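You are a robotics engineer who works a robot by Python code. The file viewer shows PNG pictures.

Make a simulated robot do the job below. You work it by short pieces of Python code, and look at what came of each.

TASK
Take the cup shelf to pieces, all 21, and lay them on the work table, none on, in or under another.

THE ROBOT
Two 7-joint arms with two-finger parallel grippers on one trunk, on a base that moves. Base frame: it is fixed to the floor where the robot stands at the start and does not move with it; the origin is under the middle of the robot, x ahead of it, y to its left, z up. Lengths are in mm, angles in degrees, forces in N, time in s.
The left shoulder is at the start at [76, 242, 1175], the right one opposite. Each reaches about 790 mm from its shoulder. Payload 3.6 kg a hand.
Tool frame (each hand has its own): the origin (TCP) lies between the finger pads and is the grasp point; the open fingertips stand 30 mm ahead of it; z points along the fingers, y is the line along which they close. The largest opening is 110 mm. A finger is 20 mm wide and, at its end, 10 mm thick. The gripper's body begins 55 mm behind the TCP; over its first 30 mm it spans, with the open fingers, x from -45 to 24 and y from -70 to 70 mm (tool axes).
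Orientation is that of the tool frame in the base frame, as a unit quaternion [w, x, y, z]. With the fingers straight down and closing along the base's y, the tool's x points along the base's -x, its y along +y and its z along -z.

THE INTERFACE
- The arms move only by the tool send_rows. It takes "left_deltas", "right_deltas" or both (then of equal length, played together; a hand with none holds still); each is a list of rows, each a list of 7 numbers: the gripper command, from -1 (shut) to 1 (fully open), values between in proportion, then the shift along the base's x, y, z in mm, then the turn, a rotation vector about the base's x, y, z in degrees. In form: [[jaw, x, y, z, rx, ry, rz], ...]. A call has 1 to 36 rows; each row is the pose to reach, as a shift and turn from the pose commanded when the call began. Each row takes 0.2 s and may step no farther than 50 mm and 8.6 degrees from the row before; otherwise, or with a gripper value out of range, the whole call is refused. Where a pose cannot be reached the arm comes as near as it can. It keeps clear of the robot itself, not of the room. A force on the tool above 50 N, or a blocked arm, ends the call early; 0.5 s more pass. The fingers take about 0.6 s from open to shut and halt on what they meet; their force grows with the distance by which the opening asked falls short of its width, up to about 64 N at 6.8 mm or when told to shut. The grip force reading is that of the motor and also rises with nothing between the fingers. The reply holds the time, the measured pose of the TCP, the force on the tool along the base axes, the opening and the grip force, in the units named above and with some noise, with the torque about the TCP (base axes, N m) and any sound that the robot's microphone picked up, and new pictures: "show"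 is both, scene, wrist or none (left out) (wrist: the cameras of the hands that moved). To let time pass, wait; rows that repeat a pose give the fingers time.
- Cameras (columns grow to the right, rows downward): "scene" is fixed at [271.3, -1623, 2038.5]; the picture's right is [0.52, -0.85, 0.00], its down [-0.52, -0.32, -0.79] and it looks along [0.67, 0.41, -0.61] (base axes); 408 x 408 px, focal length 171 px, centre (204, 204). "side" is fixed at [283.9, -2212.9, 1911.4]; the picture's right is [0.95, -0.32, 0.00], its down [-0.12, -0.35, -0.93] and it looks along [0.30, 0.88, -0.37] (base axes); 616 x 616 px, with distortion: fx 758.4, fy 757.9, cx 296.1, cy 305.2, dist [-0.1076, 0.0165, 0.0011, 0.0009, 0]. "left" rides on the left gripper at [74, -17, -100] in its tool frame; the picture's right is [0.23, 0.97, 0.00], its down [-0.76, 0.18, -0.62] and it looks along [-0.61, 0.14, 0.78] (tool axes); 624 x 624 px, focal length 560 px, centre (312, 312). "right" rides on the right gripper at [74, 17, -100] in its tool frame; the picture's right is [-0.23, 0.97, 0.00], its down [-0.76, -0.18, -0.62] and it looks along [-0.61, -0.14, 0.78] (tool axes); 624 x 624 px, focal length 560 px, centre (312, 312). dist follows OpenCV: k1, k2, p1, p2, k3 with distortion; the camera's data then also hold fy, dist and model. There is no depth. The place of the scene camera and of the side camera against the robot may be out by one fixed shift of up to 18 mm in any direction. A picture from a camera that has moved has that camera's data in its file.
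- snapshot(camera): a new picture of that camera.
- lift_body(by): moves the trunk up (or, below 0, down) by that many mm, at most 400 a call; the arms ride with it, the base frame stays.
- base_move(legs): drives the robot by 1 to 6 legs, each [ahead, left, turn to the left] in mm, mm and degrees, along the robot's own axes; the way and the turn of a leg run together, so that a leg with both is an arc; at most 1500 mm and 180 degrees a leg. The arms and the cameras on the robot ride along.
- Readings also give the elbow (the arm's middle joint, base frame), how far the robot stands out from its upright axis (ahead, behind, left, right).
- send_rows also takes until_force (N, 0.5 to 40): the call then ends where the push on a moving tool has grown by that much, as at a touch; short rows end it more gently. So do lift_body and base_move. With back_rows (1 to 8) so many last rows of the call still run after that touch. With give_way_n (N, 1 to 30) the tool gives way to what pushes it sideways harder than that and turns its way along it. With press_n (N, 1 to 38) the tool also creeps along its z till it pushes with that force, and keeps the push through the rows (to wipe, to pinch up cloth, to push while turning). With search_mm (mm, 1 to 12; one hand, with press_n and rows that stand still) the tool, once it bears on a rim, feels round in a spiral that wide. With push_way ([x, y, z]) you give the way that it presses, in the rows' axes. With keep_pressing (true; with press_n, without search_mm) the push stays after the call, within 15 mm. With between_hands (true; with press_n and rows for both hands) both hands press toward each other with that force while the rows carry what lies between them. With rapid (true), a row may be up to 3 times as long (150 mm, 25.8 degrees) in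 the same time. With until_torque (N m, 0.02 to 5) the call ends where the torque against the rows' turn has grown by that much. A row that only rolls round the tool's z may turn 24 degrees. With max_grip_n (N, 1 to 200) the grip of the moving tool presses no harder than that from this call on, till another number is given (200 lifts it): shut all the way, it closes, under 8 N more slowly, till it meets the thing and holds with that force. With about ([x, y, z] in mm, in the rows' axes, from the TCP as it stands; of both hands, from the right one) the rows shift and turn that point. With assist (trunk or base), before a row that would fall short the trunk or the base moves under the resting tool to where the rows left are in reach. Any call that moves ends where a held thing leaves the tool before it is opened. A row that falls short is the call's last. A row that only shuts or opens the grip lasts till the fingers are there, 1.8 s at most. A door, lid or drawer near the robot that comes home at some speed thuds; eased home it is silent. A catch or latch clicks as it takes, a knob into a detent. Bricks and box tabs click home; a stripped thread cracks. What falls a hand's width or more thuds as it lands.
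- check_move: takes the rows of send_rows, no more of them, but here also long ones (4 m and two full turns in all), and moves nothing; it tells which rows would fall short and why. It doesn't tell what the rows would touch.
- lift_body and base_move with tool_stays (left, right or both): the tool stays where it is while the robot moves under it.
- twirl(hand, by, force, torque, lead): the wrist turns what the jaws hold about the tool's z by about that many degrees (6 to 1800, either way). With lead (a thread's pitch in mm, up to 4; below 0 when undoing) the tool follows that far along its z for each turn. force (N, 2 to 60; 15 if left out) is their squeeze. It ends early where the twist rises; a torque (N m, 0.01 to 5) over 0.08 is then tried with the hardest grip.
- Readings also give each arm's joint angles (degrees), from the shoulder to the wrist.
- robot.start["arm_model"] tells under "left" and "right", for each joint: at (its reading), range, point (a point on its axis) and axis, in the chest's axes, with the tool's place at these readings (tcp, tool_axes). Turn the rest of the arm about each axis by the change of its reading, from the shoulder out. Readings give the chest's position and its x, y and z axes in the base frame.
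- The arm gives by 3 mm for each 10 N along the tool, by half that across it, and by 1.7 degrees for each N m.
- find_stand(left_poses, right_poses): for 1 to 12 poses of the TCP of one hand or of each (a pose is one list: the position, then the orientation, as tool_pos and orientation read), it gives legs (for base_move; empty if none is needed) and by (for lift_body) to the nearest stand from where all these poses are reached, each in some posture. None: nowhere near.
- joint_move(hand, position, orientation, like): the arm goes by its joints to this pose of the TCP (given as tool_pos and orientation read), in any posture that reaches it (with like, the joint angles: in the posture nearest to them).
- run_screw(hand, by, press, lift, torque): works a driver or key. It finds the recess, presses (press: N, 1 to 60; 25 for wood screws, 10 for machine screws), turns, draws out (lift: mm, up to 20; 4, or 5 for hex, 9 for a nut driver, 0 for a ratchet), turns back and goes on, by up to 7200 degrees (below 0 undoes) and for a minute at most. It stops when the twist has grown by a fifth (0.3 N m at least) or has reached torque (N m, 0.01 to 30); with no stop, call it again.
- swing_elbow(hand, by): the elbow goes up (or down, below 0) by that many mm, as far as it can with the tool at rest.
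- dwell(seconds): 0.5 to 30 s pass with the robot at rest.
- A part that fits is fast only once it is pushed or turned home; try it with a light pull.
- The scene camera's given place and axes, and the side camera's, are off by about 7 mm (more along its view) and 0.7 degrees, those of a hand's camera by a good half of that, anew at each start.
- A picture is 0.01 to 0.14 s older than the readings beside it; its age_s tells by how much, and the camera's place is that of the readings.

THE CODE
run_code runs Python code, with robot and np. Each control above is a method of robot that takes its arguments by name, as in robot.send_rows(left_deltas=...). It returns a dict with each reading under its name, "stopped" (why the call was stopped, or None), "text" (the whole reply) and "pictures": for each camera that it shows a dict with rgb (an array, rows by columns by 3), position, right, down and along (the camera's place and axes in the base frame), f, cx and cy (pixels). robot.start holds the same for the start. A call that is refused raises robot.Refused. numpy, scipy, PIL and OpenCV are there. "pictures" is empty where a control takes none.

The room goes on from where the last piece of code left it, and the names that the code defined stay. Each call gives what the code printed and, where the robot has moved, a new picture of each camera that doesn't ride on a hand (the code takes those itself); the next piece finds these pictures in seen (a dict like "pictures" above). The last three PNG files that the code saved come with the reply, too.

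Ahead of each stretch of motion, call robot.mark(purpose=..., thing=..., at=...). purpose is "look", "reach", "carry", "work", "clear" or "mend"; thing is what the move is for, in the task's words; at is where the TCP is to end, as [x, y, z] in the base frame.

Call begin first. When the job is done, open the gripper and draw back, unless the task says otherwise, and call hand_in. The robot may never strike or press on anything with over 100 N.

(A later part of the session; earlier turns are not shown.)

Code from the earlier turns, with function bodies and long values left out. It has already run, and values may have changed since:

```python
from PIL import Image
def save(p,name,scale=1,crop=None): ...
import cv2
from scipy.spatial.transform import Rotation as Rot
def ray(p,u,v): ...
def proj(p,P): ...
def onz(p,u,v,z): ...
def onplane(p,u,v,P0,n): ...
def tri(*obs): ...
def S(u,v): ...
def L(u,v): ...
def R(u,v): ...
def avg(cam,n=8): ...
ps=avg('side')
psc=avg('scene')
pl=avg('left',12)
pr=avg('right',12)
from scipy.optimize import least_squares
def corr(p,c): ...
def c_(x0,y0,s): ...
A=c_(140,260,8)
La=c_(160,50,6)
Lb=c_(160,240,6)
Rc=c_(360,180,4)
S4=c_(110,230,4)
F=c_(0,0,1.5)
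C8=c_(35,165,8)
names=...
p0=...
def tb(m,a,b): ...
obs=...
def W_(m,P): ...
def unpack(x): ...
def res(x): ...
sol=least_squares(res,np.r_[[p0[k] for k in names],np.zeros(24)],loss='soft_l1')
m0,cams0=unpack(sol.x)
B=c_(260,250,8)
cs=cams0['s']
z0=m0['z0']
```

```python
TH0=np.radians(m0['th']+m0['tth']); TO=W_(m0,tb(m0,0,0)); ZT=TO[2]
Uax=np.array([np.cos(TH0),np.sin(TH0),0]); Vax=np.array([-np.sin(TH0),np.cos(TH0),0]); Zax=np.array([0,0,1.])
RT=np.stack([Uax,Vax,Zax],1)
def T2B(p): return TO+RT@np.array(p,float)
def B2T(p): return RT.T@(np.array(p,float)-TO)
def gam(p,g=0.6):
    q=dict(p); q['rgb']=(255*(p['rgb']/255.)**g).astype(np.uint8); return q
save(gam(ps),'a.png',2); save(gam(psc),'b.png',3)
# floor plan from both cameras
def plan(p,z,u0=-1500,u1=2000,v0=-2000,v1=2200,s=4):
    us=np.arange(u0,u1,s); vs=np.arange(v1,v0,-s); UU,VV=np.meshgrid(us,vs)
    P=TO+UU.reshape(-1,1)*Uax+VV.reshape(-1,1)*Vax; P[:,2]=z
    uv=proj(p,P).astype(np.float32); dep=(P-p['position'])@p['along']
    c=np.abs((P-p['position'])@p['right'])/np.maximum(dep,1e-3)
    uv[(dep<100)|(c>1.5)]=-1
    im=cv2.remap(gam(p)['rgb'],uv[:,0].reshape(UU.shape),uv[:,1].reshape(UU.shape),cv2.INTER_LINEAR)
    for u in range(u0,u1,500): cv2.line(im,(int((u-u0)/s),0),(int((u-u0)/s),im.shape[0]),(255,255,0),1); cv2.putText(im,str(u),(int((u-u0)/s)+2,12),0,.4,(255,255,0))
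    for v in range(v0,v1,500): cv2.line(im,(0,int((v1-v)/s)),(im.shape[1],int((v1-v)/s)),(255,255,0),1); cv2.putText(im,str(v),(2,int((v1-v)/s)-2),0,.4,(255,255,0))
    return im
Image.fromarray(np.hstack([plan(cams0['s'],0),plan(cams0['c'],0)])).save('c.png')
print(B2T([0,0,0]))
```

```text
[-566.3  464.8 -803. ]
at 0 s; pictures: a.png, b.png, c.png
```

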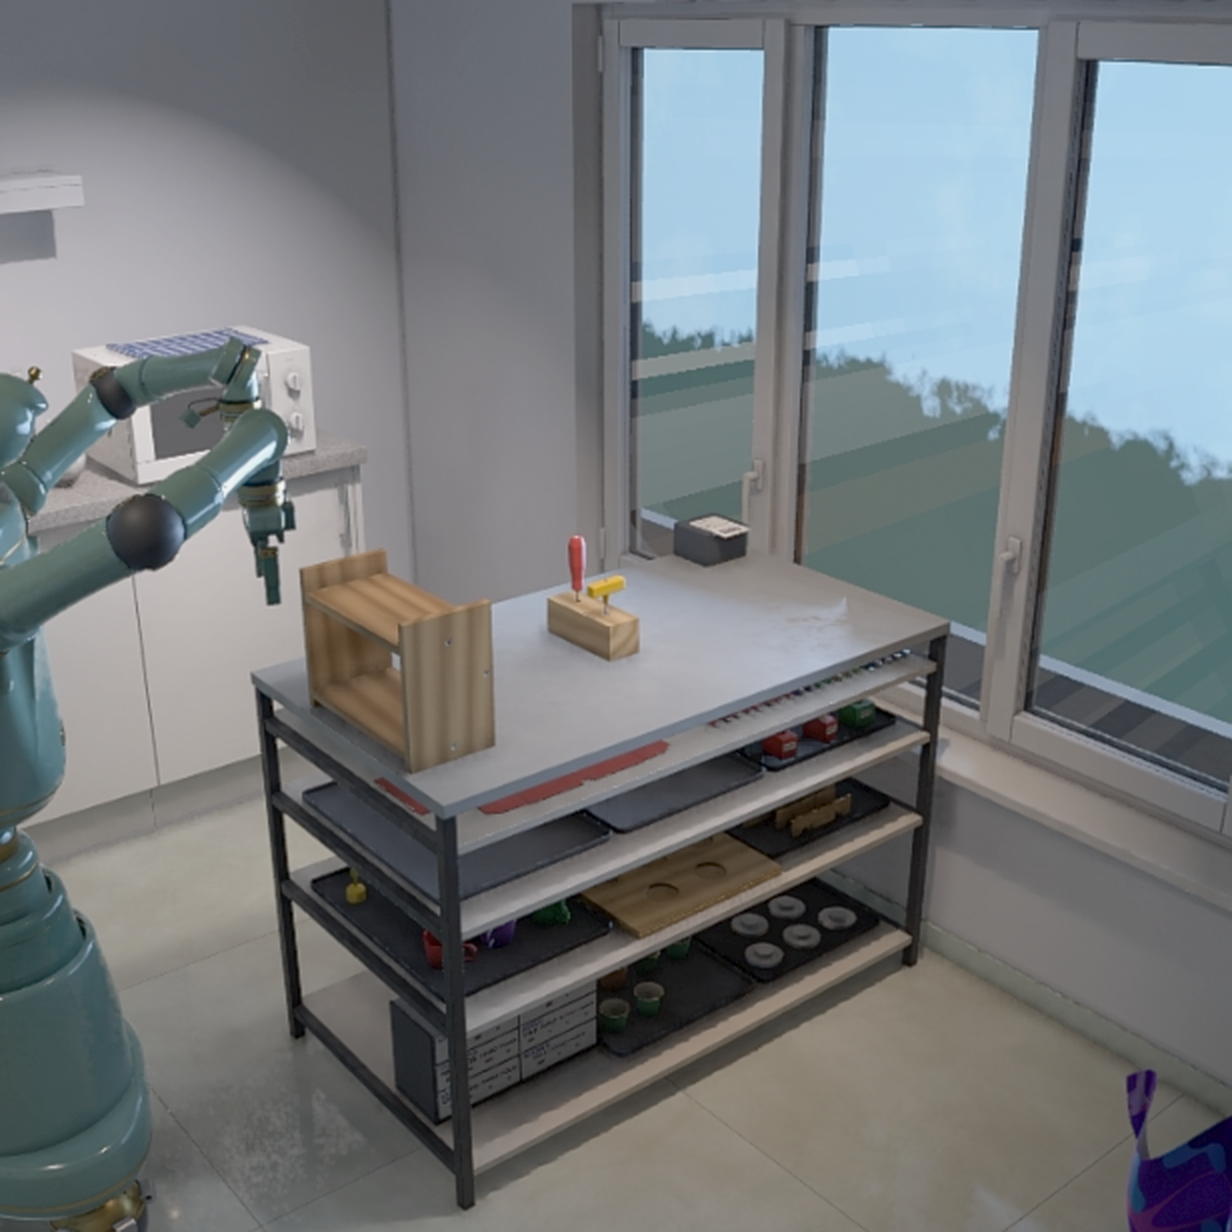

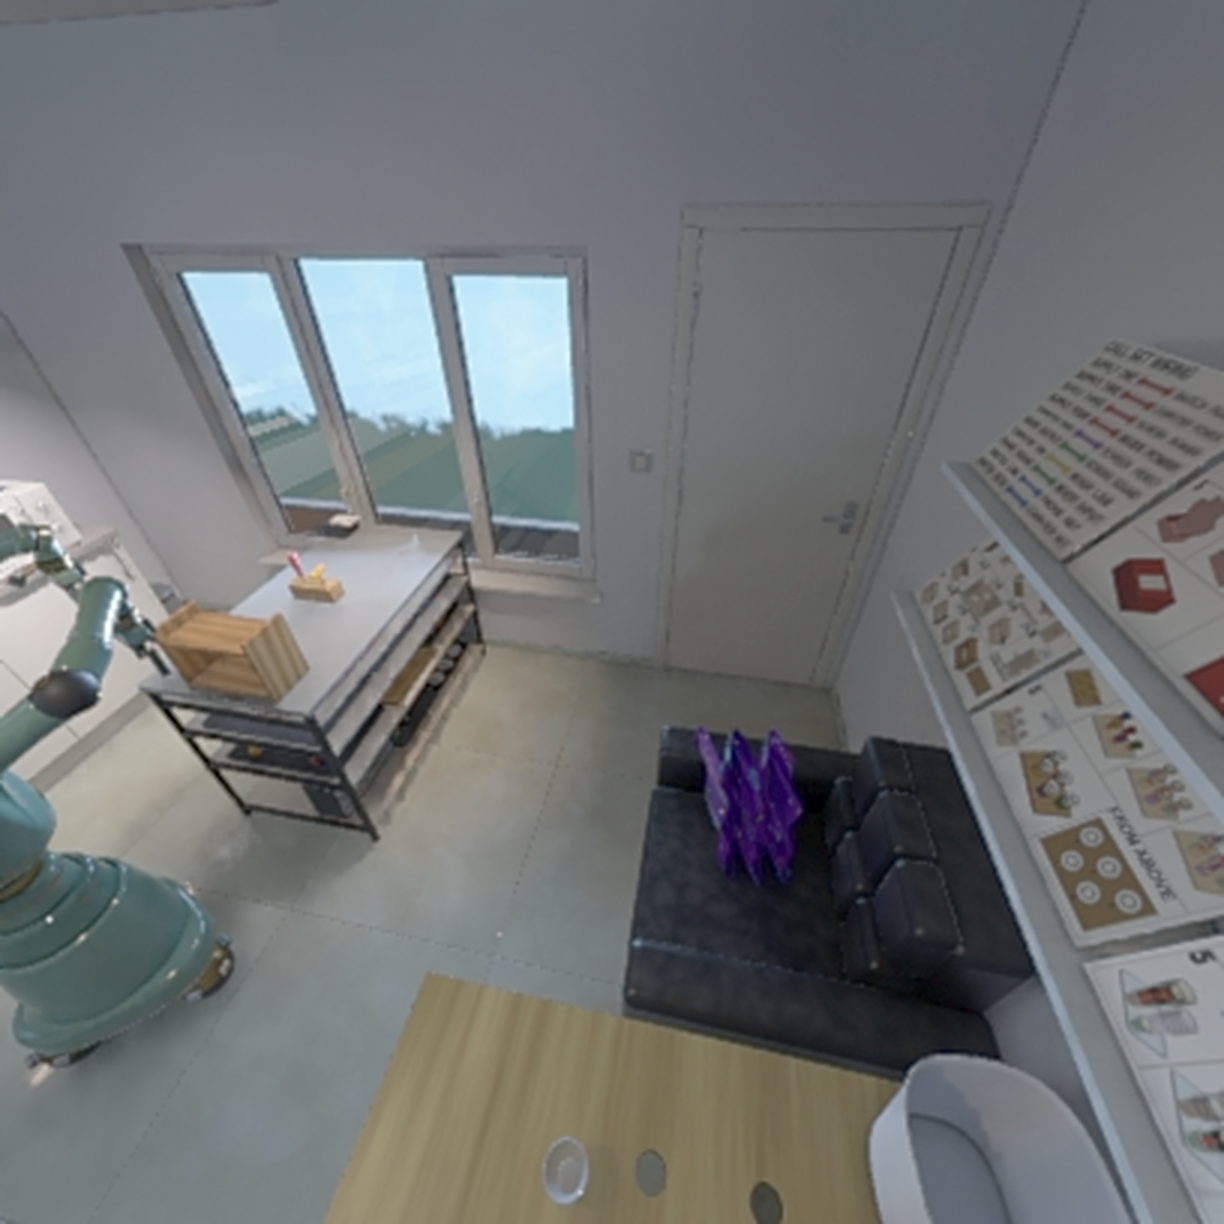

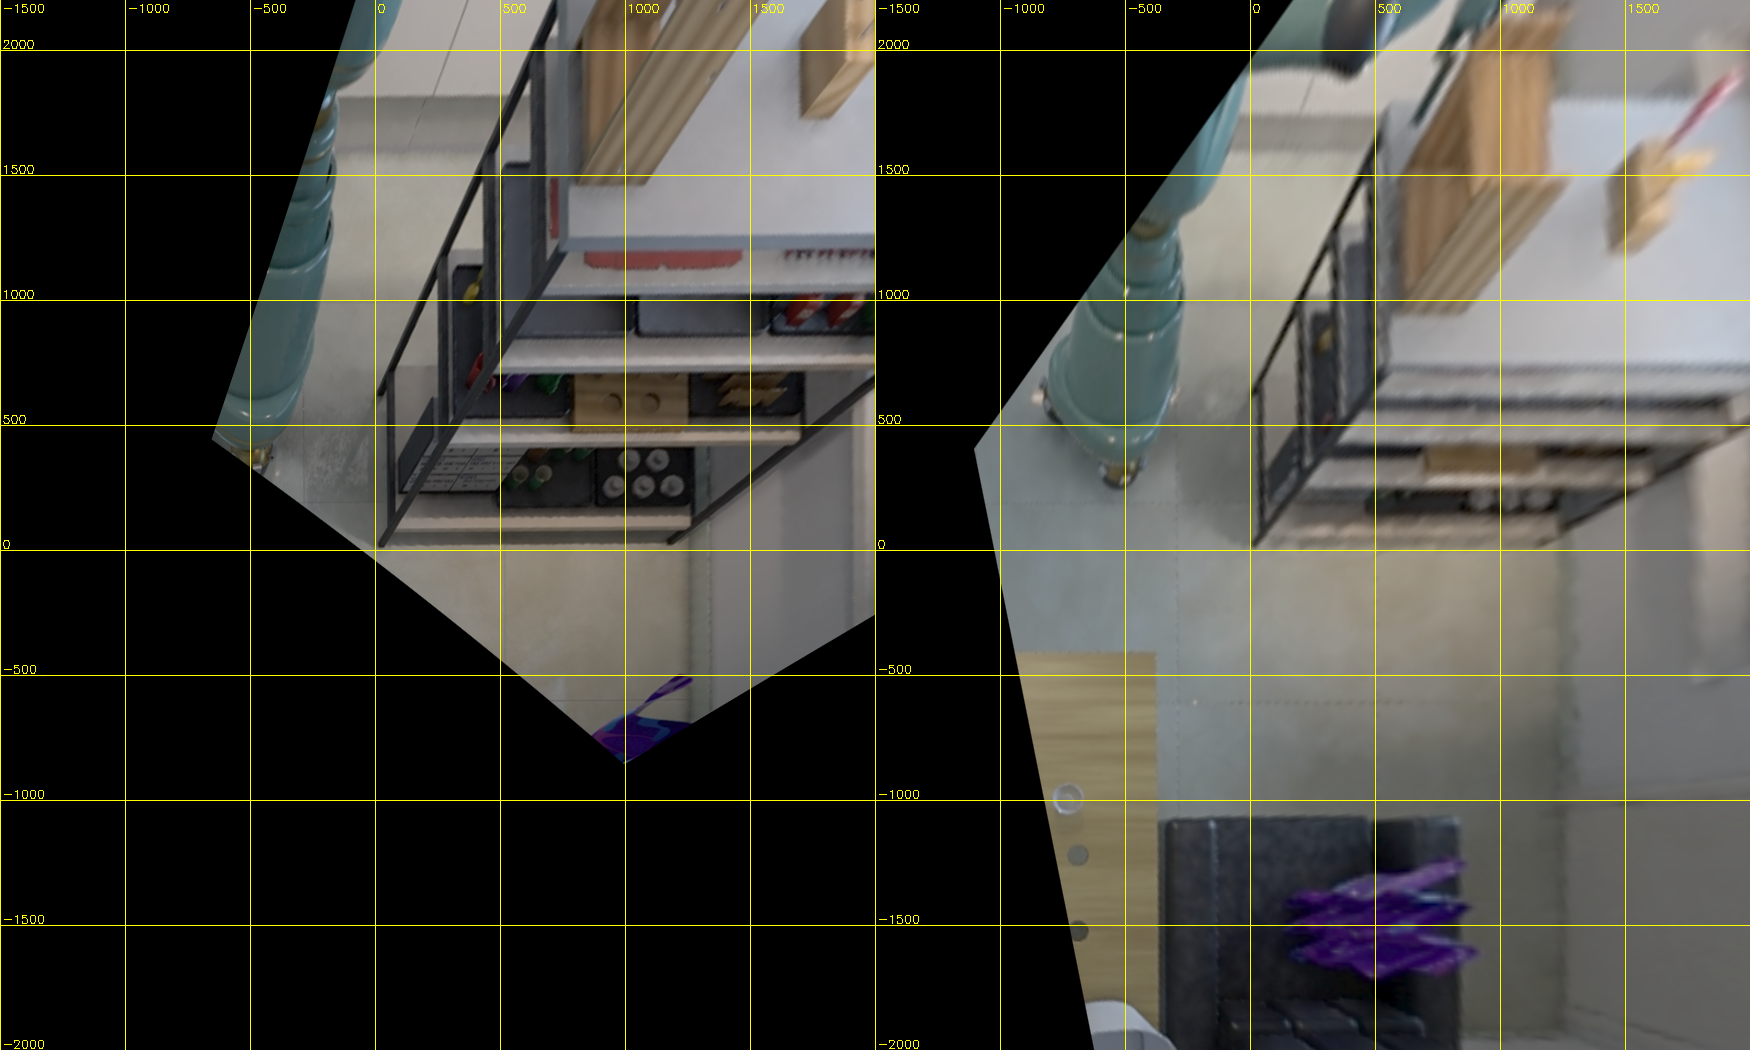

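```python
lib = r'''
import numpy as np
from scipy.spatial.transform import Rotation as Rot, Slerp
from scipy.optimize import least_squares
AM=robot.start['arm_model']
def rv(v): return Rot.from_rotvec(np.radians(np.array(v,float))).as_matrix()
def vr(M): return np.degrees(Rot.from_matrix(M).as_rotvec())
def q2R(q): return Rot.from_quat([q[1],q[2],q[3],q[0]]).as_matrix()
def R2q(M):
    q=Rot.from_matrix(M).as_quat(); return [float(q[3]),float(q[0]),float(q[1]),float(q[2])]
def unit(v): v=np.array(v,float); return v/np.linalg.norm(v)
def ori(z,x):
    z=unit(z); x=np.array(x,float); x=unit(x-z*(x@z)); return np.stack([x,np.cross(z,x),z],1)
def rodr(a,t):
    K=np.array([[0,-a[2],a[1]],[a[2],0,-a[0]],[-a[1],a[0],0]]); return np.eye(3)+np.sin(t)*K+(1-np.cos(t))*K@K
_A={h:dict(at=np.array(AM[h]['at']),pt=np.array(AM[h]['point']),ax=np.array([unit(a) for a in AM[h]['axis']]),rng=np.array(AM[h]['range']),tcp=np.array(AM[h]['tcp']),R=Rot.from_matrix(np.array(AM[h]['tool_axes']).T).as_matrix()) for h in('left','right')}
def fk(h,q,chest):
    a=_A[h]; Rm=chest[1].copy(); t=chest[0].copy(); pts=[];axs=[]
    for i in range(7):
        pts.append(Rm@a['pt'][i]+t); axs.append(Rm@a['ax'][i])
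        Ri=rodr(a['ax'][i],np.radians(q[i]-a['at'][i])); t=t+Rm@(a['pt'][i]-Ri@a['pt'][i]); Rm=Rm@Ri
    return Rm@a['tcp']+t,Rm@a['R'],np.array(pts),np.array(axs)
def ik(h,P,Rm,chest,q0,it=60,null=0.15):
    a=_A[h]; q=np.array(q0,float); lo,hi=a['rng'].T; mid=(lo+hi)/2; half=(hi-lo)/2
    for k in range(it):
        p,Rc,pts,axs=fk(h,q,chest)
        e=np.r_[(P-p)/200,Rot.from_matrix(Rm@Rc.T).as_rotvec()]
        J=np.vstack([np.cross(axs,p-pts).T/200,axs.T])
        Jp=J.T@np.linalg.inv(J@J.T+1e-3*np.eye(6))
        s=(q-mid)/half; g=-null*(s**5+0.1*s)*(k<it-8)
        dq=Jp@e+(np.eye(7)-Jp@J)@g
        m=np.abs(dq).max()
        if m>0.3: dq*=0.3/m
        q=np.clip(q+np.degrees(dq),lo,hi)
    p,Rc,pts,axs=fk(h,q,chest)
    return q,np.linalg.norm(P-p),np.linalg.norm(vr(Rm@Rc.T))
def margin(h,q): lo,hi=_A[h]['rng'].T; return np.minimum(q-lo,hi-q).min()
def follow(h,poses,chest,q0,step=25,ang=7):
    q=np.array(q0,float); p,Rc,_,_=fk(h,q,chest); out=[]; worst=999; err=0
    for P,Rm in poses:
        d=vr(Rm@Rc.T); n=int(max(np.linalg.norm(P-p)/step,np.linalg.norm(d)/ang,1))+1
        for i in range(1,n+1):
            q,e1,e2=ik(h,p+(P-p)*i/n,rv(d*i/n)@Rc,chest,q,it=12); worst=min(worst,margin(h,q)); err=max(err,e1+3*e2)
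        out.append(q.copy()); p,Rc=P,Rm
    return np.array(out),worst,err
'''
exec(lib)
st=dict(robot.start)
def chest_of(r): return np.array(r['chest position'],float),Rot.from_matrix(np.array(r['chest axes']).T).as_matrix()
ch=chest_of(st)
for h in('left','right'):
    p,Rm,pts,_=fk(h,st[h+'_joint angles'],ch); print(h,p,st[h+'_tool_pos'],pts[3],pts[5]); print(Rm.round(2).tolist())
    p,Rm,pts,_=fk(h,[0,0,0,90,0,0,0],(np.zeros(3),np.eye(3))); print(p,Rm.round(2).tolist(),pts[[1,3,5]])
SO=np.array([m0['x0'],m0['y0'],m0['z0']]); RS=rv([0,0,m0['th']])
U,V,Z=RS.T
def SP(u,v,w): return SO+RS@np.array([u,v,w],float)
# steering wheel options
C=SP(80,165,125)
for opt,sgn in(('A down',-1),('B down',1)):
    Cf=T2B([110,462,165])
    def mv(P,Rm,f,lift):
        Rr=rv(U*90*sgn*f); return C+(Cf-C)*f+Z*lift+Rr@(P-C),Rr@Rm
    grips={'left':(SP(45,240,200),V),'right':(SP(45,8,110),Z)} if sgn<0 else {'left':(SP(45,322,110),Z),'right':(SP(45,90,200),V)}
    for h,(P,xa) in grips.items():
        for s in(1,-1):
            Rg=ori(U,s*xa)
            poses=[(P-U*110,Rg),(P,Rg)]+[mv(P,Rg,f,60*np.sin(np.pi*f)) for f in(.25,.5,.75,1)]
            qs,w,e=follow(h,poses,ch,st[h+'_joint angles'])
            print(opt,h,'cam',s*xa.round(1),'margin',round(w),'err',round(e,1),qs[1].round(0),qs[-1].round(0))
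```

```text
left [ 483.3  215.3 1201.9] [484.7, 214.9, 1201.8] [ 290.9  418.6 1318.1] [ 483.   215.1 1391.9]
[[-1.0, -0.0, 0.0], [-0.0, 1.0, 0.0], [-0.0, 0.0, -1.0]]
[ 526.8  241.6 -340.5] [[0.0, -0.0, 1.0], [0.0, 1.0, 0.0], [-1.0, 0.0, 0.0]] [[  19.3  241.7    0.2]
 [  48.7  241.6 -311.8]
 [ 336.8  241.6 -340.7]]
right [ 470.6 -159.5 1173. ] [472.3, -159.7, 1171.9] [ 305.6 -393.7 1322. ] [ 470.7 -159.4 1363. ]
[[-1.0, -0.0, -0.0], [-0.0, 1.0, -0.0], [0.0, -0.0, -1.0]]
[ 526.7 -241.7 -340.5] [[0.0, -0.0, 1.0], [-0.0, 1.0, 0.0], [-1.0, -0.0, 0.0]] [[  19.3 -241.7    0.2]
 [  48.7 -241.8 -311.7]
 [ 336.7 -241.7 -340.7]]
A down left cam [-0.3  0.9  0. ] margin 7 err 0.0 [  95.   13. -117.   92.   43. -124.   72.] [ 31.  37. -52. 100. -30. -78. 117.]
A down left cam [ 0.3 -0.9 -0. ] margin 0 err 33.1 [ 29. -14. -23.  92. -55. -59. 161.] [ 15. -23.  21. 100.  10.  -7. 148.]
A down right cam [0. 0. 1.] margin 0 err 250.3 [  37.    1.  -14.   68. -124.   10.  -54.] [ 131.  -23. -141.   74. -164.   66.   35.]
A down right cam [-0. -0. -1.] margin 0 err 395.3 [ 116.  -19. -147.   92. -164.   73.  -11.] [ 131.  -23. -141.   74. -164.   66. -145.]
B down left cam [0. 0. 1.] margin 0 err 18.0 [  86.   22. -124.   94.   32. -123.  -10.] [  95.   43.  -95.  118.   34. -118. -135.]
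B down left cam [-0. -0. -1.] margin 11 err 0.0 [ 44.  25. -65.  94. -21. -93. 119.] [  57.   33.  -49.  118.    8. -105.    6.]
B down right cam [-0.3  0.9  0. ] margin 0 err 367.4 [ 128.  -23. -147.   96. -164.   72.   74.] [  92.  -23. -147.   54. -164.   76.  137.]
B down right cam [ 0.3 -0.9 -0. ] margin 0 err 273.9 [ 128.  -23. -147.   96. -164.   72. -106.] [  92.  -23. -147.   54. -164.   76.  -43.]
at 0 s; pictures: none, as the robot has not moved
```

```python
# work frame W: X into the table from its left edge, Y along the table to the window, Z up from the table top
WO=T2B([0,m0['tW'],0]); RW=np.stack([-Vax,Uax,Zax],1)
def W2B(p): return WO+RW@np.array(p,float)
def B2W(p): return RW.T@(np.array(p,float)-WO)
EX,EY,EZ=np.eye(3)
def poseB(P,Rm): return [float(x) for x in W2B(P)]+R2q(RW@Rm)
print('shelf corners W',B2W(SP(0,0,0)),B2W(SP(160,330,0)),'robot',B2W([0,0,0]))
for Xg in (330,360,450,520):
    r=robot.find_stand(left_poses=[poseB([Xg,165,133],ori(-EY,EX))],right_poses=[poseB([Xg,62,200],ori(EY,EX))])
    print(Xg,r['text'])
def chestW(X,Y,dz=0,yaw=0):
    Rz=rv([0,0,yaw]); return np.array([X,Y,-ZT])+Rz@np.array([53.4,0,1178.7+dz]),Rz@ch[1]
rng=np.random.default_rng(0)
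def branches(h,poses,chest,n=24):
    out=[]
    lo,hi=_A[h]['rng'].T
    for i in range(n):
        q0=np.r_[rng.uniform(20,90),rng.uniform(10,50),rng.uniform(-80,0),80,rng.uniform(-150,150),rng.choice([-100,100]),rng.uniform(-150,150)]
        q,e1,e2=ik(h,*poses[0],chest,q0,it=80)
        if e1+e2>2: continue
        if any(np.abs(q-o[0][0]).max()<35 for o in out): continue
        out.append(follow(h,poses,chest,q))
    return sorted(out,key=lambda o:(round(o[2]/3),-o[1]))
def show_br(tag,bs,k=3):
    for qs,w,e in bs[:k]: print(tag,'margin',round(w),'err',round(e,1),*[q.round(0) for q in (qs[0],qs[len(qs)//2],qs[-1])])
cw=chestW(-290,130,-60)
C0=np.array([360,97,125.]); C1=np.array([165,110,165.])
for h,P,za in(('left',np.array([335,165,133.]),-EY),('right',np.array([335,62,200.]),EY)):
    for s in(1,-1):
        Rg=ori(za,s*EX)
        def mv(a,c): Rr=rv([0,a,0]); return c+Rr@(P-C0),Rr@Rg
        poses=[(P-za*100,Rg),(P,Rg),mv(-45,(C0+C1)/2+[0,0,80]),mv(-90,C1),mv(-45,C1+[0,0,60]),mv(0,C1+[0,0,60]),mv(45,C1+[0,0,60]),mv(90,C1)]
        show_br(f'{h} cam {s}X',branches(h,poses,cw))
```

```text
shelf corners W [524.1  17.1   0. ] [193.6 176.    0. ] robot [ 171.8 -566.3 -803. ]
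330 legs: [[225.0, 150.0, 0.0], [0.0, 0.0, -30.0]]
by: -200.0
360 legs: [[225.0, 150.0, 0.0], [0.0, 0.0, -30.0]]
by: -200.0
450 legs: [[225.0, -75.0, 0.0], [0.0, 0.0, -30.0]]
by: -200.0
520 legs: [[300.0, 0.0, 0.0], [0.0, 0.0, -30.0]]
by: -200.0
left cam 1X margin 28 err 0.0 [ 73.  25. -65.  37. -52.  96. -40.] [ 55.  48. -55. 115. -52.  42. -37.] [ 73.  49. -79. 106. -23.  40.  73.]
left cam 1X margin 0 err 28.8 [  64.    3.   17.   37.  124. -129. -132.] [  29.    1.   -2.  115.  124. -106. -146.] [ 37.  25. -24. 106. 131. -73. -37.]
left cam 1X margin 0 err 359.1 [  84.   26.  -99.   37. -144.  -94. -172.] [  35.  -19.   22.  111. -164. -164.  -91.] [  37.  -17.   24.  100. -164. -164.   36.]
left cam -1X margin 23 err 0.0 [  88.   25. -113.   37. -130.  -96.    4.] [ 108.   49. -121.  115. -133.  -40.  -82.] [ 107.   44. -124.  106. -130.  -47.   54.]
left cam -1X margin 20 err 0.0 [  63.    6.    8.   37.  130. -124.   45.] [ 34.  26. -22. 115. 127. -72.  15.] [ 44.  35. -37. 106. 139. -59. 132.]
left cam -1X margin 0 err 103.9 [ 79.  26. -85.  37. -33.  94. 135.] [ 79.  54. -85. 115. -15.  34. 116.] [ 126.   27. -147.  107.   49.   71.  172.]
right cam 1X margin 16 err 0.0 [ 73.  29. -50.  46. -65.  99. -28.] [ 55.  54. -49. 128. -57.  37. -21.] [ 74.  41. -74.  88. -30.  53.  72.]
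right cam 1X margin 0 err 3.1 [  65.    9.   10.   46.  136. -130. -121.] [  29.    7.   -3.  128.  124. -100. -136.] [ 46.  18. -21.  88. 135. -84. -39.]
right cam 1X margin 0 err 132.6 [ 73.  -4.  48.  46. 155. 164. -68.] [ 34. -23.  19. 128. 164. 164. -74.] [ 50. -23.  33.  88. 164. 164.  38.]
right cam -1X margin 16 err 0.0 [  65.   11.    3.   46.  140. -124.   56.] [ 35.  33. -21. 128. 125. -64.  25.] [ 50.  27. -33.  88. 142. -73. 133.]
right cam -1X margin 16 err 0.0 [  96.   32. -113.   46. -132.  -95.    9.] [ 116.   57. -121.  128. -134.  -32.  -81.] [ 105.   37. -123.   88. -130.  -59.   67.]
right cam -1X margin 0 err 147.5 [ 87.  34. -88.  46. -29.  93. 141.] [ 89.  61. -89. 128.  -8.  26. 120.] [ 123.   21. -147.   90.   46.   82.  172.]
at 0 s; pictures: scene, side
```

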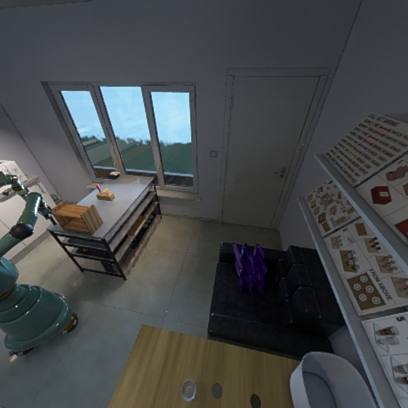

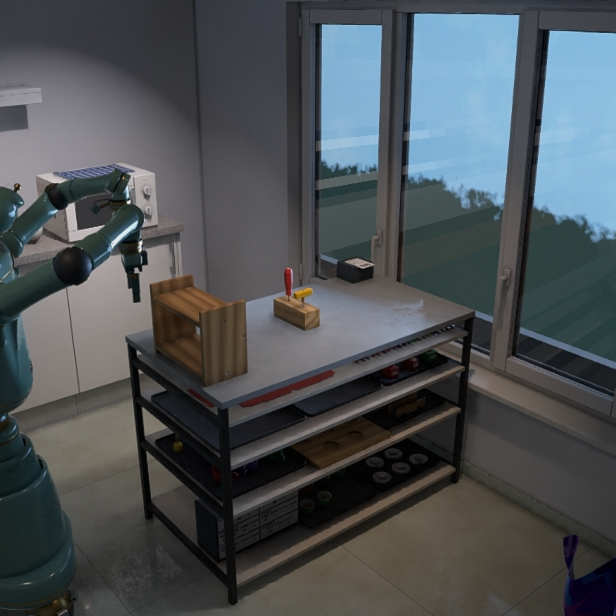

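```python
lib2=r'''
HW=np.degrees(np.arctan2(RW[1,0],RW[0,0]))
def upd(r):
    for k,v in r.items():
        if k not in('pictures',): st[k]=v
    return r
def cur(h): return B2W(st[h+'_tool_pos']),RW.T@q2R(st[h+'_orientation'])
def basepose():
    x,y,a=st['robot x, y, heading']; p=B2W([x,y,0]); return np.array([p[0],p[1],a-HW])
def chestnow(): c=chest_of(st); return B2W(c[0]),RW.T@c[1]
def frc(h): return RW.T@np.array(st[h+'_force'])
def trq(h): return RW.T@np.array(st[h+'_torque'])
def rep(hs=('left','right')):
    print('t',st['clock'],'stopped',st['stopped'],'base',basepose(),'chest',chestnow()[0],{k:v for k,v in st.items() if 'sound' in k and v})
    for h in hs:
        p,Rm=cur(h); print(' ',h,p,'z',Rm[:,2].round(3).tolist(),'x',Rm[:,0].round(3).tolist(),'F',frc(h),'M',trq(h).round(2).tolist(),'w',st[h+'_gripper_width'],'g',st[h+'_grasp_force'],'q',np.array(st[h+'_joint angles']).round(0))
def leg(a,b,arc=True):
    d=rv([0,0,-a[2]])[:2,:2]@(np.array(b[:2],float)-a[:2]); t=np.radians(b[2]-a[2])
    if arc and abs(t)>1e-3:
        Vm=np.array([[np.sin(t),-(1-np.cos(t))],[1-np.cos(t),np.sin(t)]])/t; d=np.linalg.solve(Vm,d)
    return [float(d[0]),float(d[1]),float(b[2]-a[2])]
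def toW(p):
    q=dict(p); q['position']=B2W(p['position'])
    for k in('right','down','along'): q[k]=RW.T@np.array(p[k])
    return q
def mark(purpose,thing,at): robot.mark(purpose=purpose,thing=thing,at=[float(x) for x in W2B(at)])
shots=[]
def shot(cam,n=4):
    p=toW(avg(cam,n)); p['cam']=cam
    if cam in('left','right'): p['tool']=cur(cam)
    if cam=='side': 
        p=toW(dict(cams0['s'],rgb=p['rgb'])); p['cam']=cam
    if cam=='scene': 
        p=toW(dict(cams0['c'],rgb=p['rgb'])); p['cam']=cam
    shots.append(p); p['id']=len(shots)-1; return p
'''
exec(lib2)
print(basepose())
mark('reach','cup shelf',[335,165,133])
l1=leg(basepose(),[-240,-340,38]); print(l1)
r=upd(robot.base_move(legs=[l1])); print(r['text']); rep()
a=shot('left'); b=shot('right'); save(a,'l.png',1.5); save(b,'r.png',1.5)
```

```text
[ 172.4 -564.6   70.4]
[-59.911672940523985, 472.16734673180906, -32.388401492617376]
clock: 3.9
left_tool_pos: [599.7, 389.5, 1200.0]
left_orientation: [0.0, 0.279, 0.96, 0.0]
left_force: [0.8, -0.6, 0.4]
left_torque: [0.02, 0.0, 0.02]
left_gripper_width: 110.1
left_grasp_force: 0.1
left_joint angles: [133.3, 39.5, -99.5, 90.7, 162.4, -128.1, 97.7]
left_elbow: [546.1, 664.8, 1319.8]
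right_tool_pos: [387.2, 79.3, 1172.7]
right_orientation: [-0.001, 0.281, 0.96, 0.0]
right_force: [0.9, 1.3, -0.4]
right_torque: [-0.02, 0.01, -0.02]
right_gripper_width: 110.1
right_grasp_force: 0.0
right_joint angles: [132.4, 34.4, -101.3, 95.8, -101.5, 117.5, -159.5]
right_elbow: [120.2, -31.4, 1322.4]
trunk travel left (down, up): [-291.0, 472.0]
robot x, y, heading: [75.8, 468.3, -32.6]
stands out: [540.0, 274.0, 489.0, 464.0]
chest position: [123.1, 438.9, 1177.7]
chest axes: [[0.8327, -0.5314, -0.1559], [0.538, 0.843, 0.0002], [0.1313, -0.084, 0.9878]]
t 3.9 stopped None base [-243.1 -336.3   37.6] chest [-199.4 -301.8  374.7] {}
  left [  8.6 129.9 397. ] z [0.0, 0.0, -1.0] x [-0.79, -0.613, 0.0] F [0.8 0.5 0.4] M [0.01, 0.02, 0.02] w 110.1 g 0.1 q [ 133.   40. -100.   91.  162. -128.   98.]
  right [ 228.5 -175.2  369.7] z [-0.001, -0.002, -1.0] x [-0.793, -0.61, 0.002] F [-0.9  1.3 -0.4] M [-0.02, -0.02, -0.02] w 110.1 g 0.0 q [ 132.   34. -101.   96. -102.  118. -160.]
at 4 s; pictures: scene, side, l.png, r.png
```

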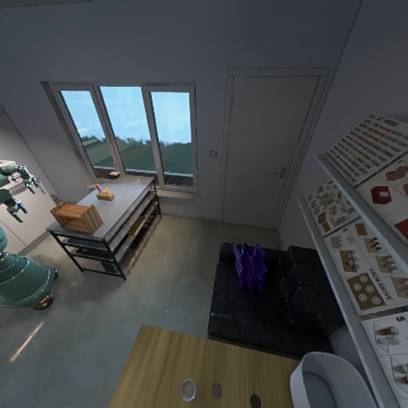

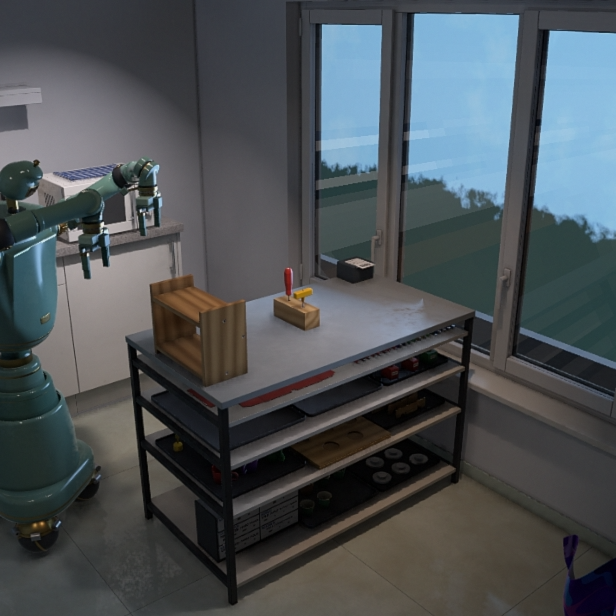

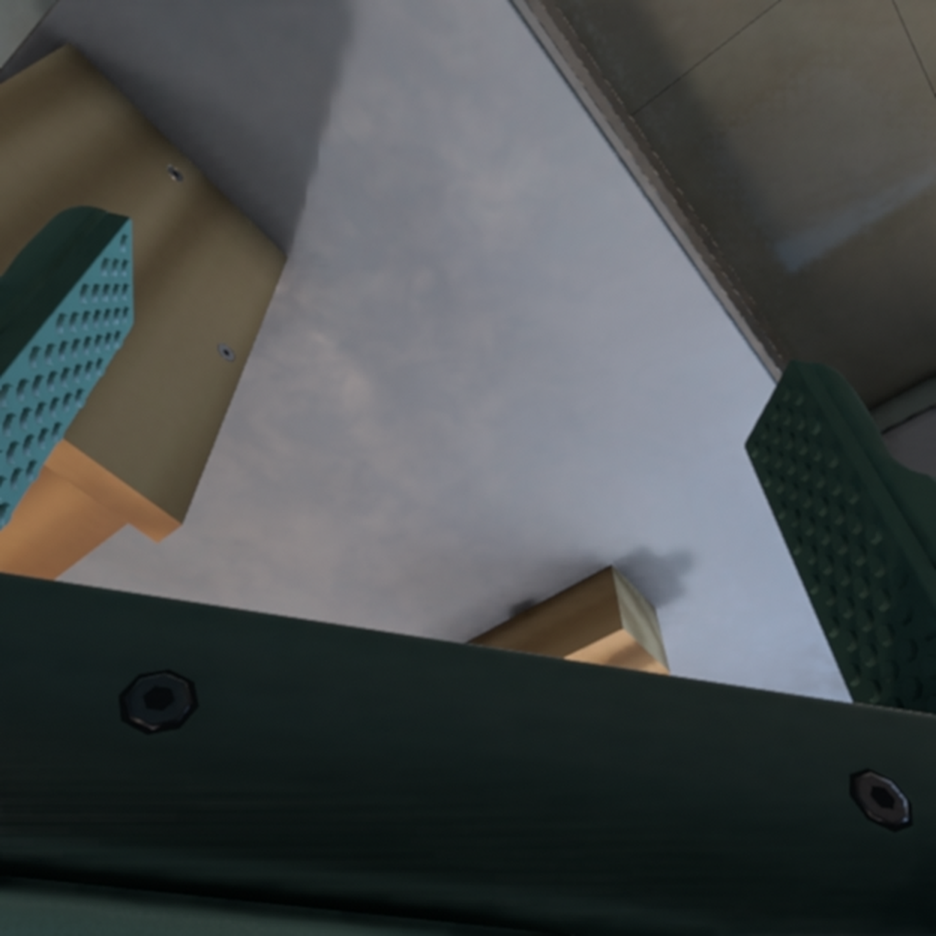

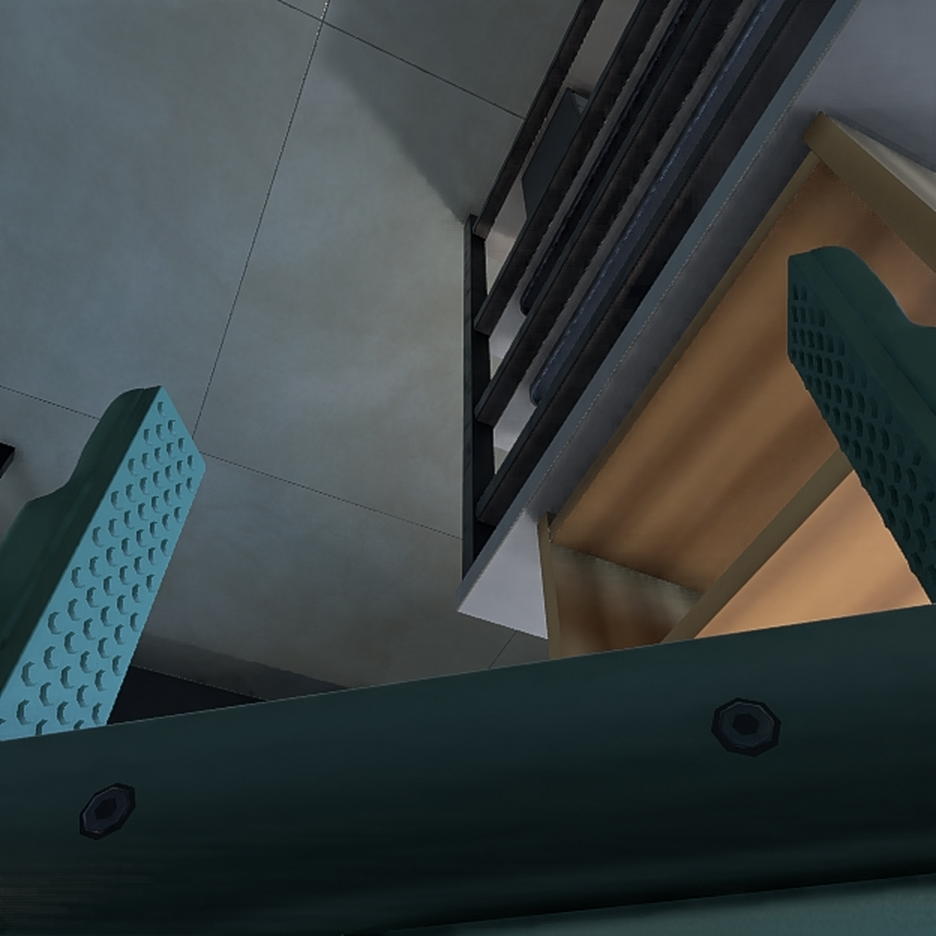

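```python
s=shot('side',8)
bp=basepose()
def toRob(P): return rv([0,0,-bp[2]])@(P-np.array([bp[0],bp[1],-ZT]))
for n,uv,z in(('RF wheel',(38,540),50),('LF wheel',(88,487),50),('skirt',(93,462),200)):
    print(n,toRob(onz(s,*uv,z-ZT)))
save(gam(s),'a.png',4,(0,380,200,600))
save(gam(a),'b.png',12,(100,100,134,134)); 
save(gam(s),'c.png',6,(30,140,190,290))
```

```text
RF wheel [ 100.7 -176.5   50. ]
LF wheel [116.5 187.5  50. ]
skirt [173.1 160.7 200. ]
at 4 s; pictures: a.png, b.png, c.png
```

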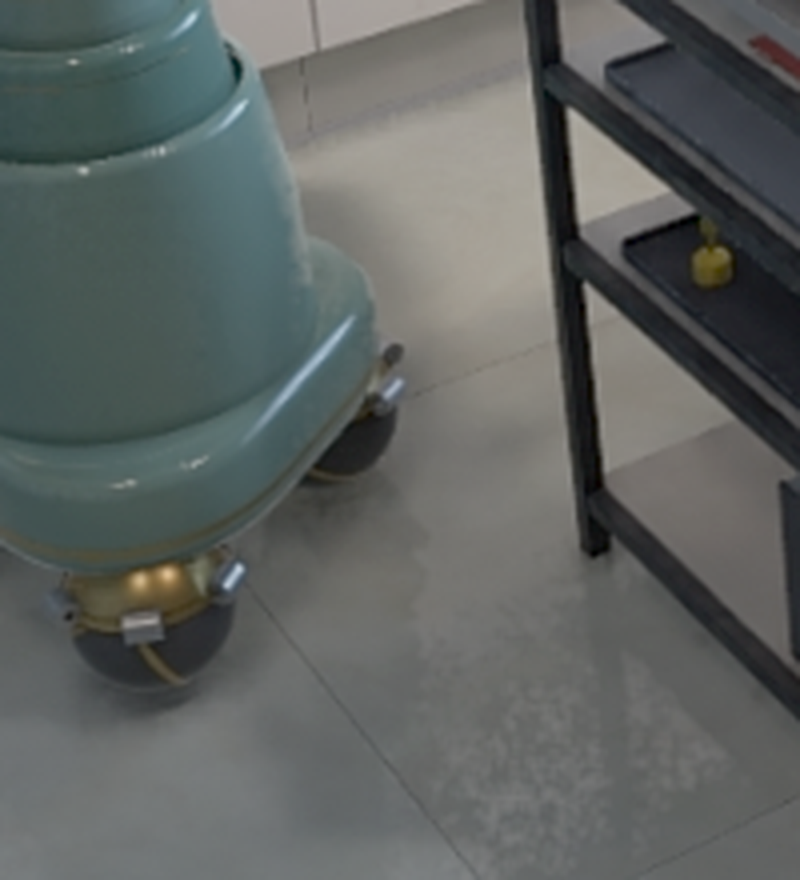

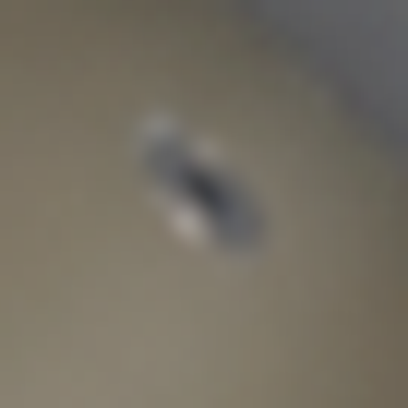

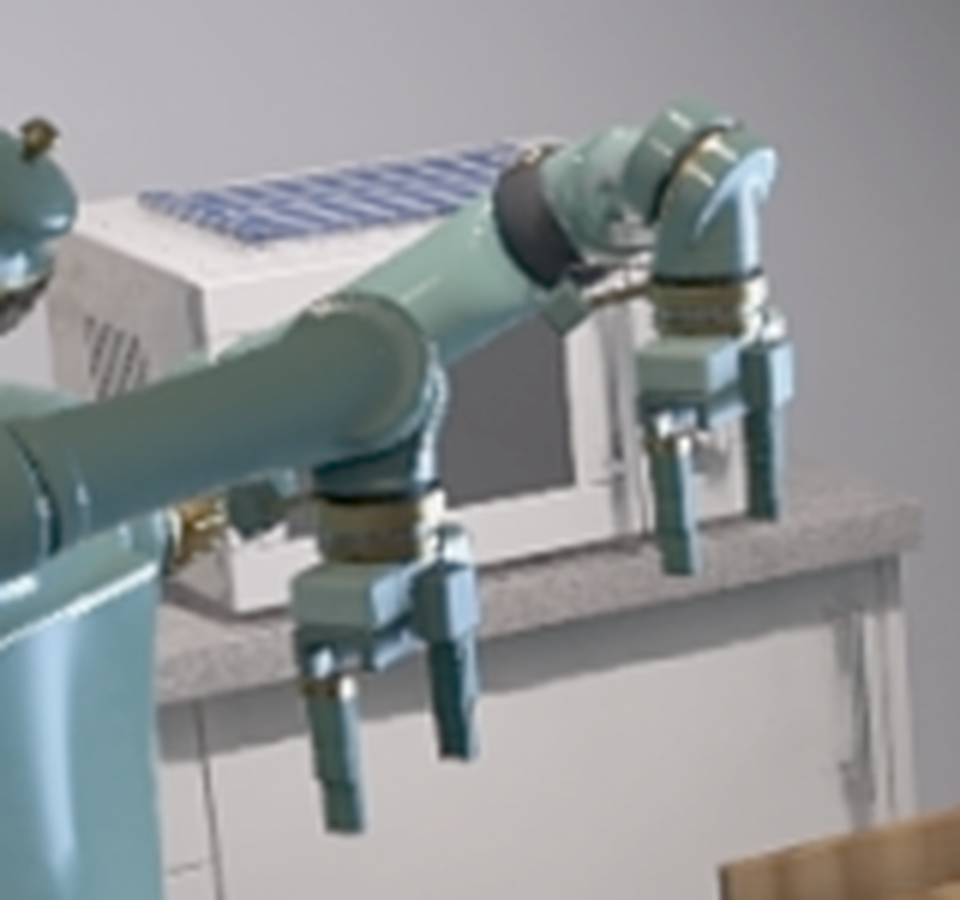

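```python
mark('reach','cup shelf',[335,165,133])
l2=leg(basepose(),[-275,130,0]); print(l2)
r=upd(robot.base_move(legs=[l2])); rep()
a=shot('left',8); b=shot('right',8); save(a,'l.png',1.5); save(b,'r.png',1.5)
```

```text
[122.17012397107939, 459.91945658109694, -37.58840149261737]
t 7.0 stopped None base [-277.6  131.6   -0.1] chest [-220.   128.9  375.7] {}
  left [208.1 344.3 397.6] z [-0.003, 0.0, -1.0] x [-1.0, 0.002, 0.003] F [-0.2  0.8  0.3] M [-0.01, 0.0, 0.03] w 110.1 g 0.0 q [ 133.   40. -100.   91.  162. -128.   98.]
  right [196.5 -30.8 368.7] z [-0.002, -0.001, -1.0] x [-1.0, 0.002, 0.002] F [ 0.4  0.7 -0.2] M [0.02, -0.03, 0.01] w 110.1 g 0.0 q [ 132.   34. -101.   96. -102.  118. -160.]
at 7 s; pictures: scene, side, l.png, r.png
```

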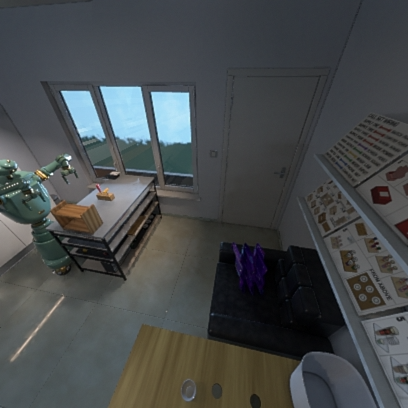

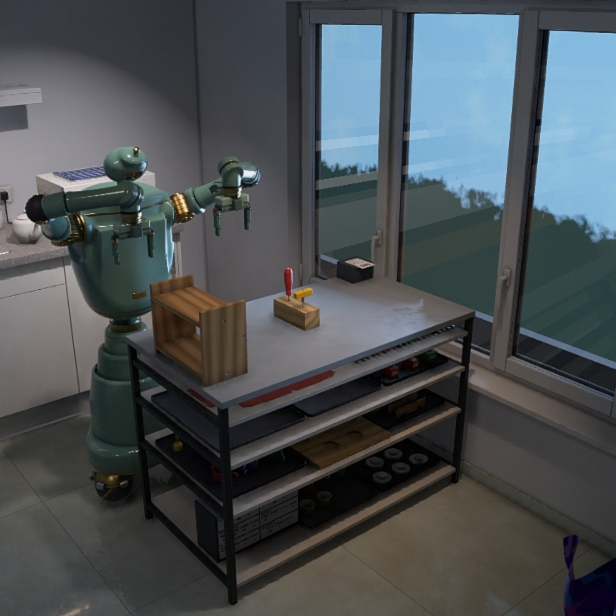

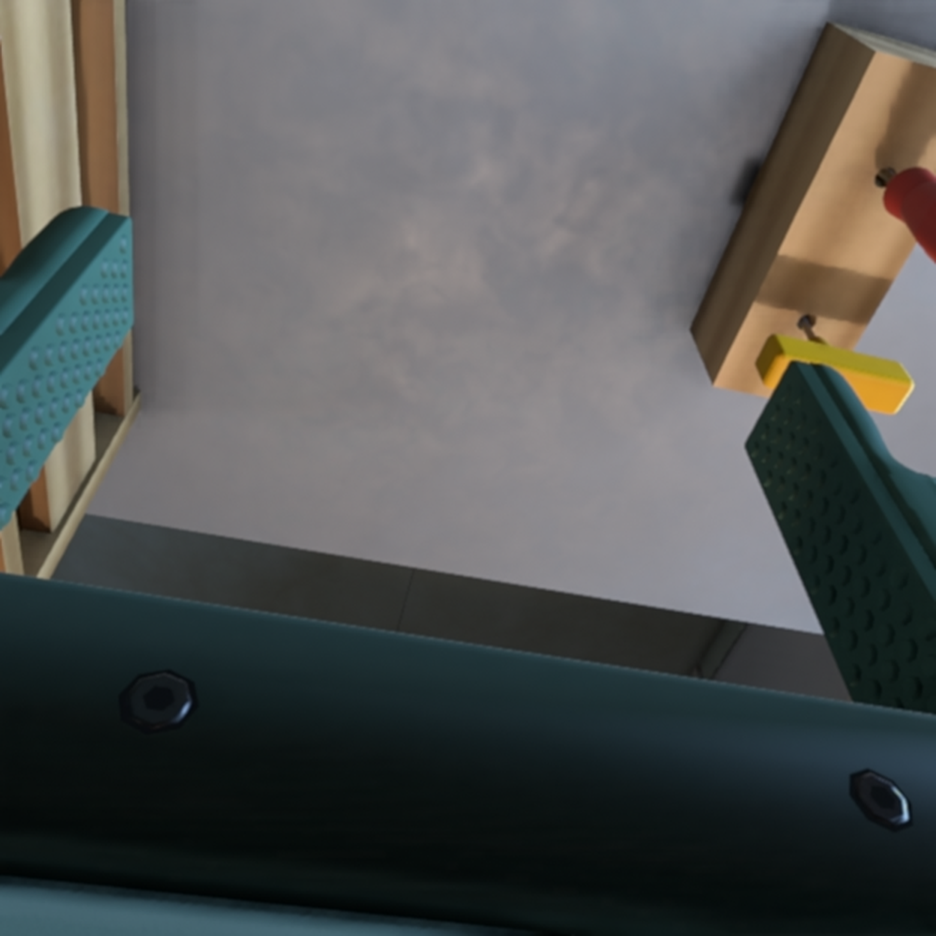

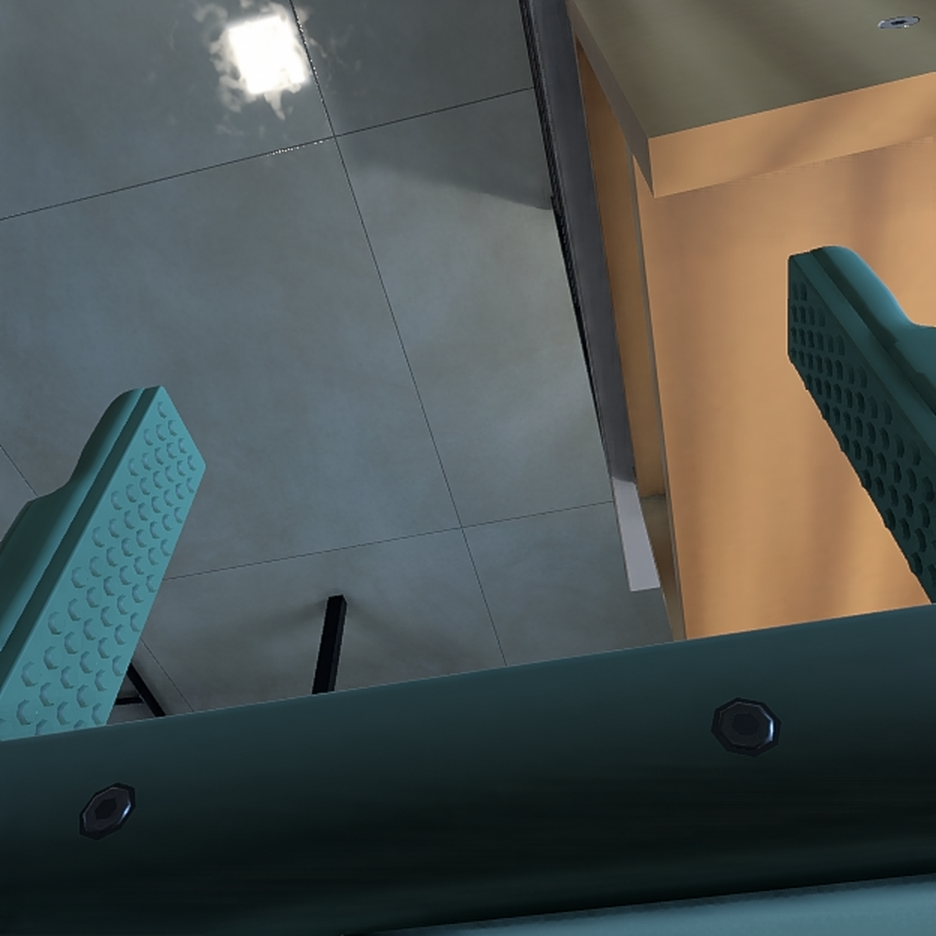

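```python
L2,R2=a,b; L1,R1=shots[0],shots[1]
save(gam(R2,.8),'a.png',20,(578,2,622,30))
save(gam(L2,.8),'b.png',7,(0,250,110,395))
save(gam(L2,.8),'c.png',4,(440,0,624,290))
```

```text
at 7 s; pictures: a.png, b.png, c.png
```

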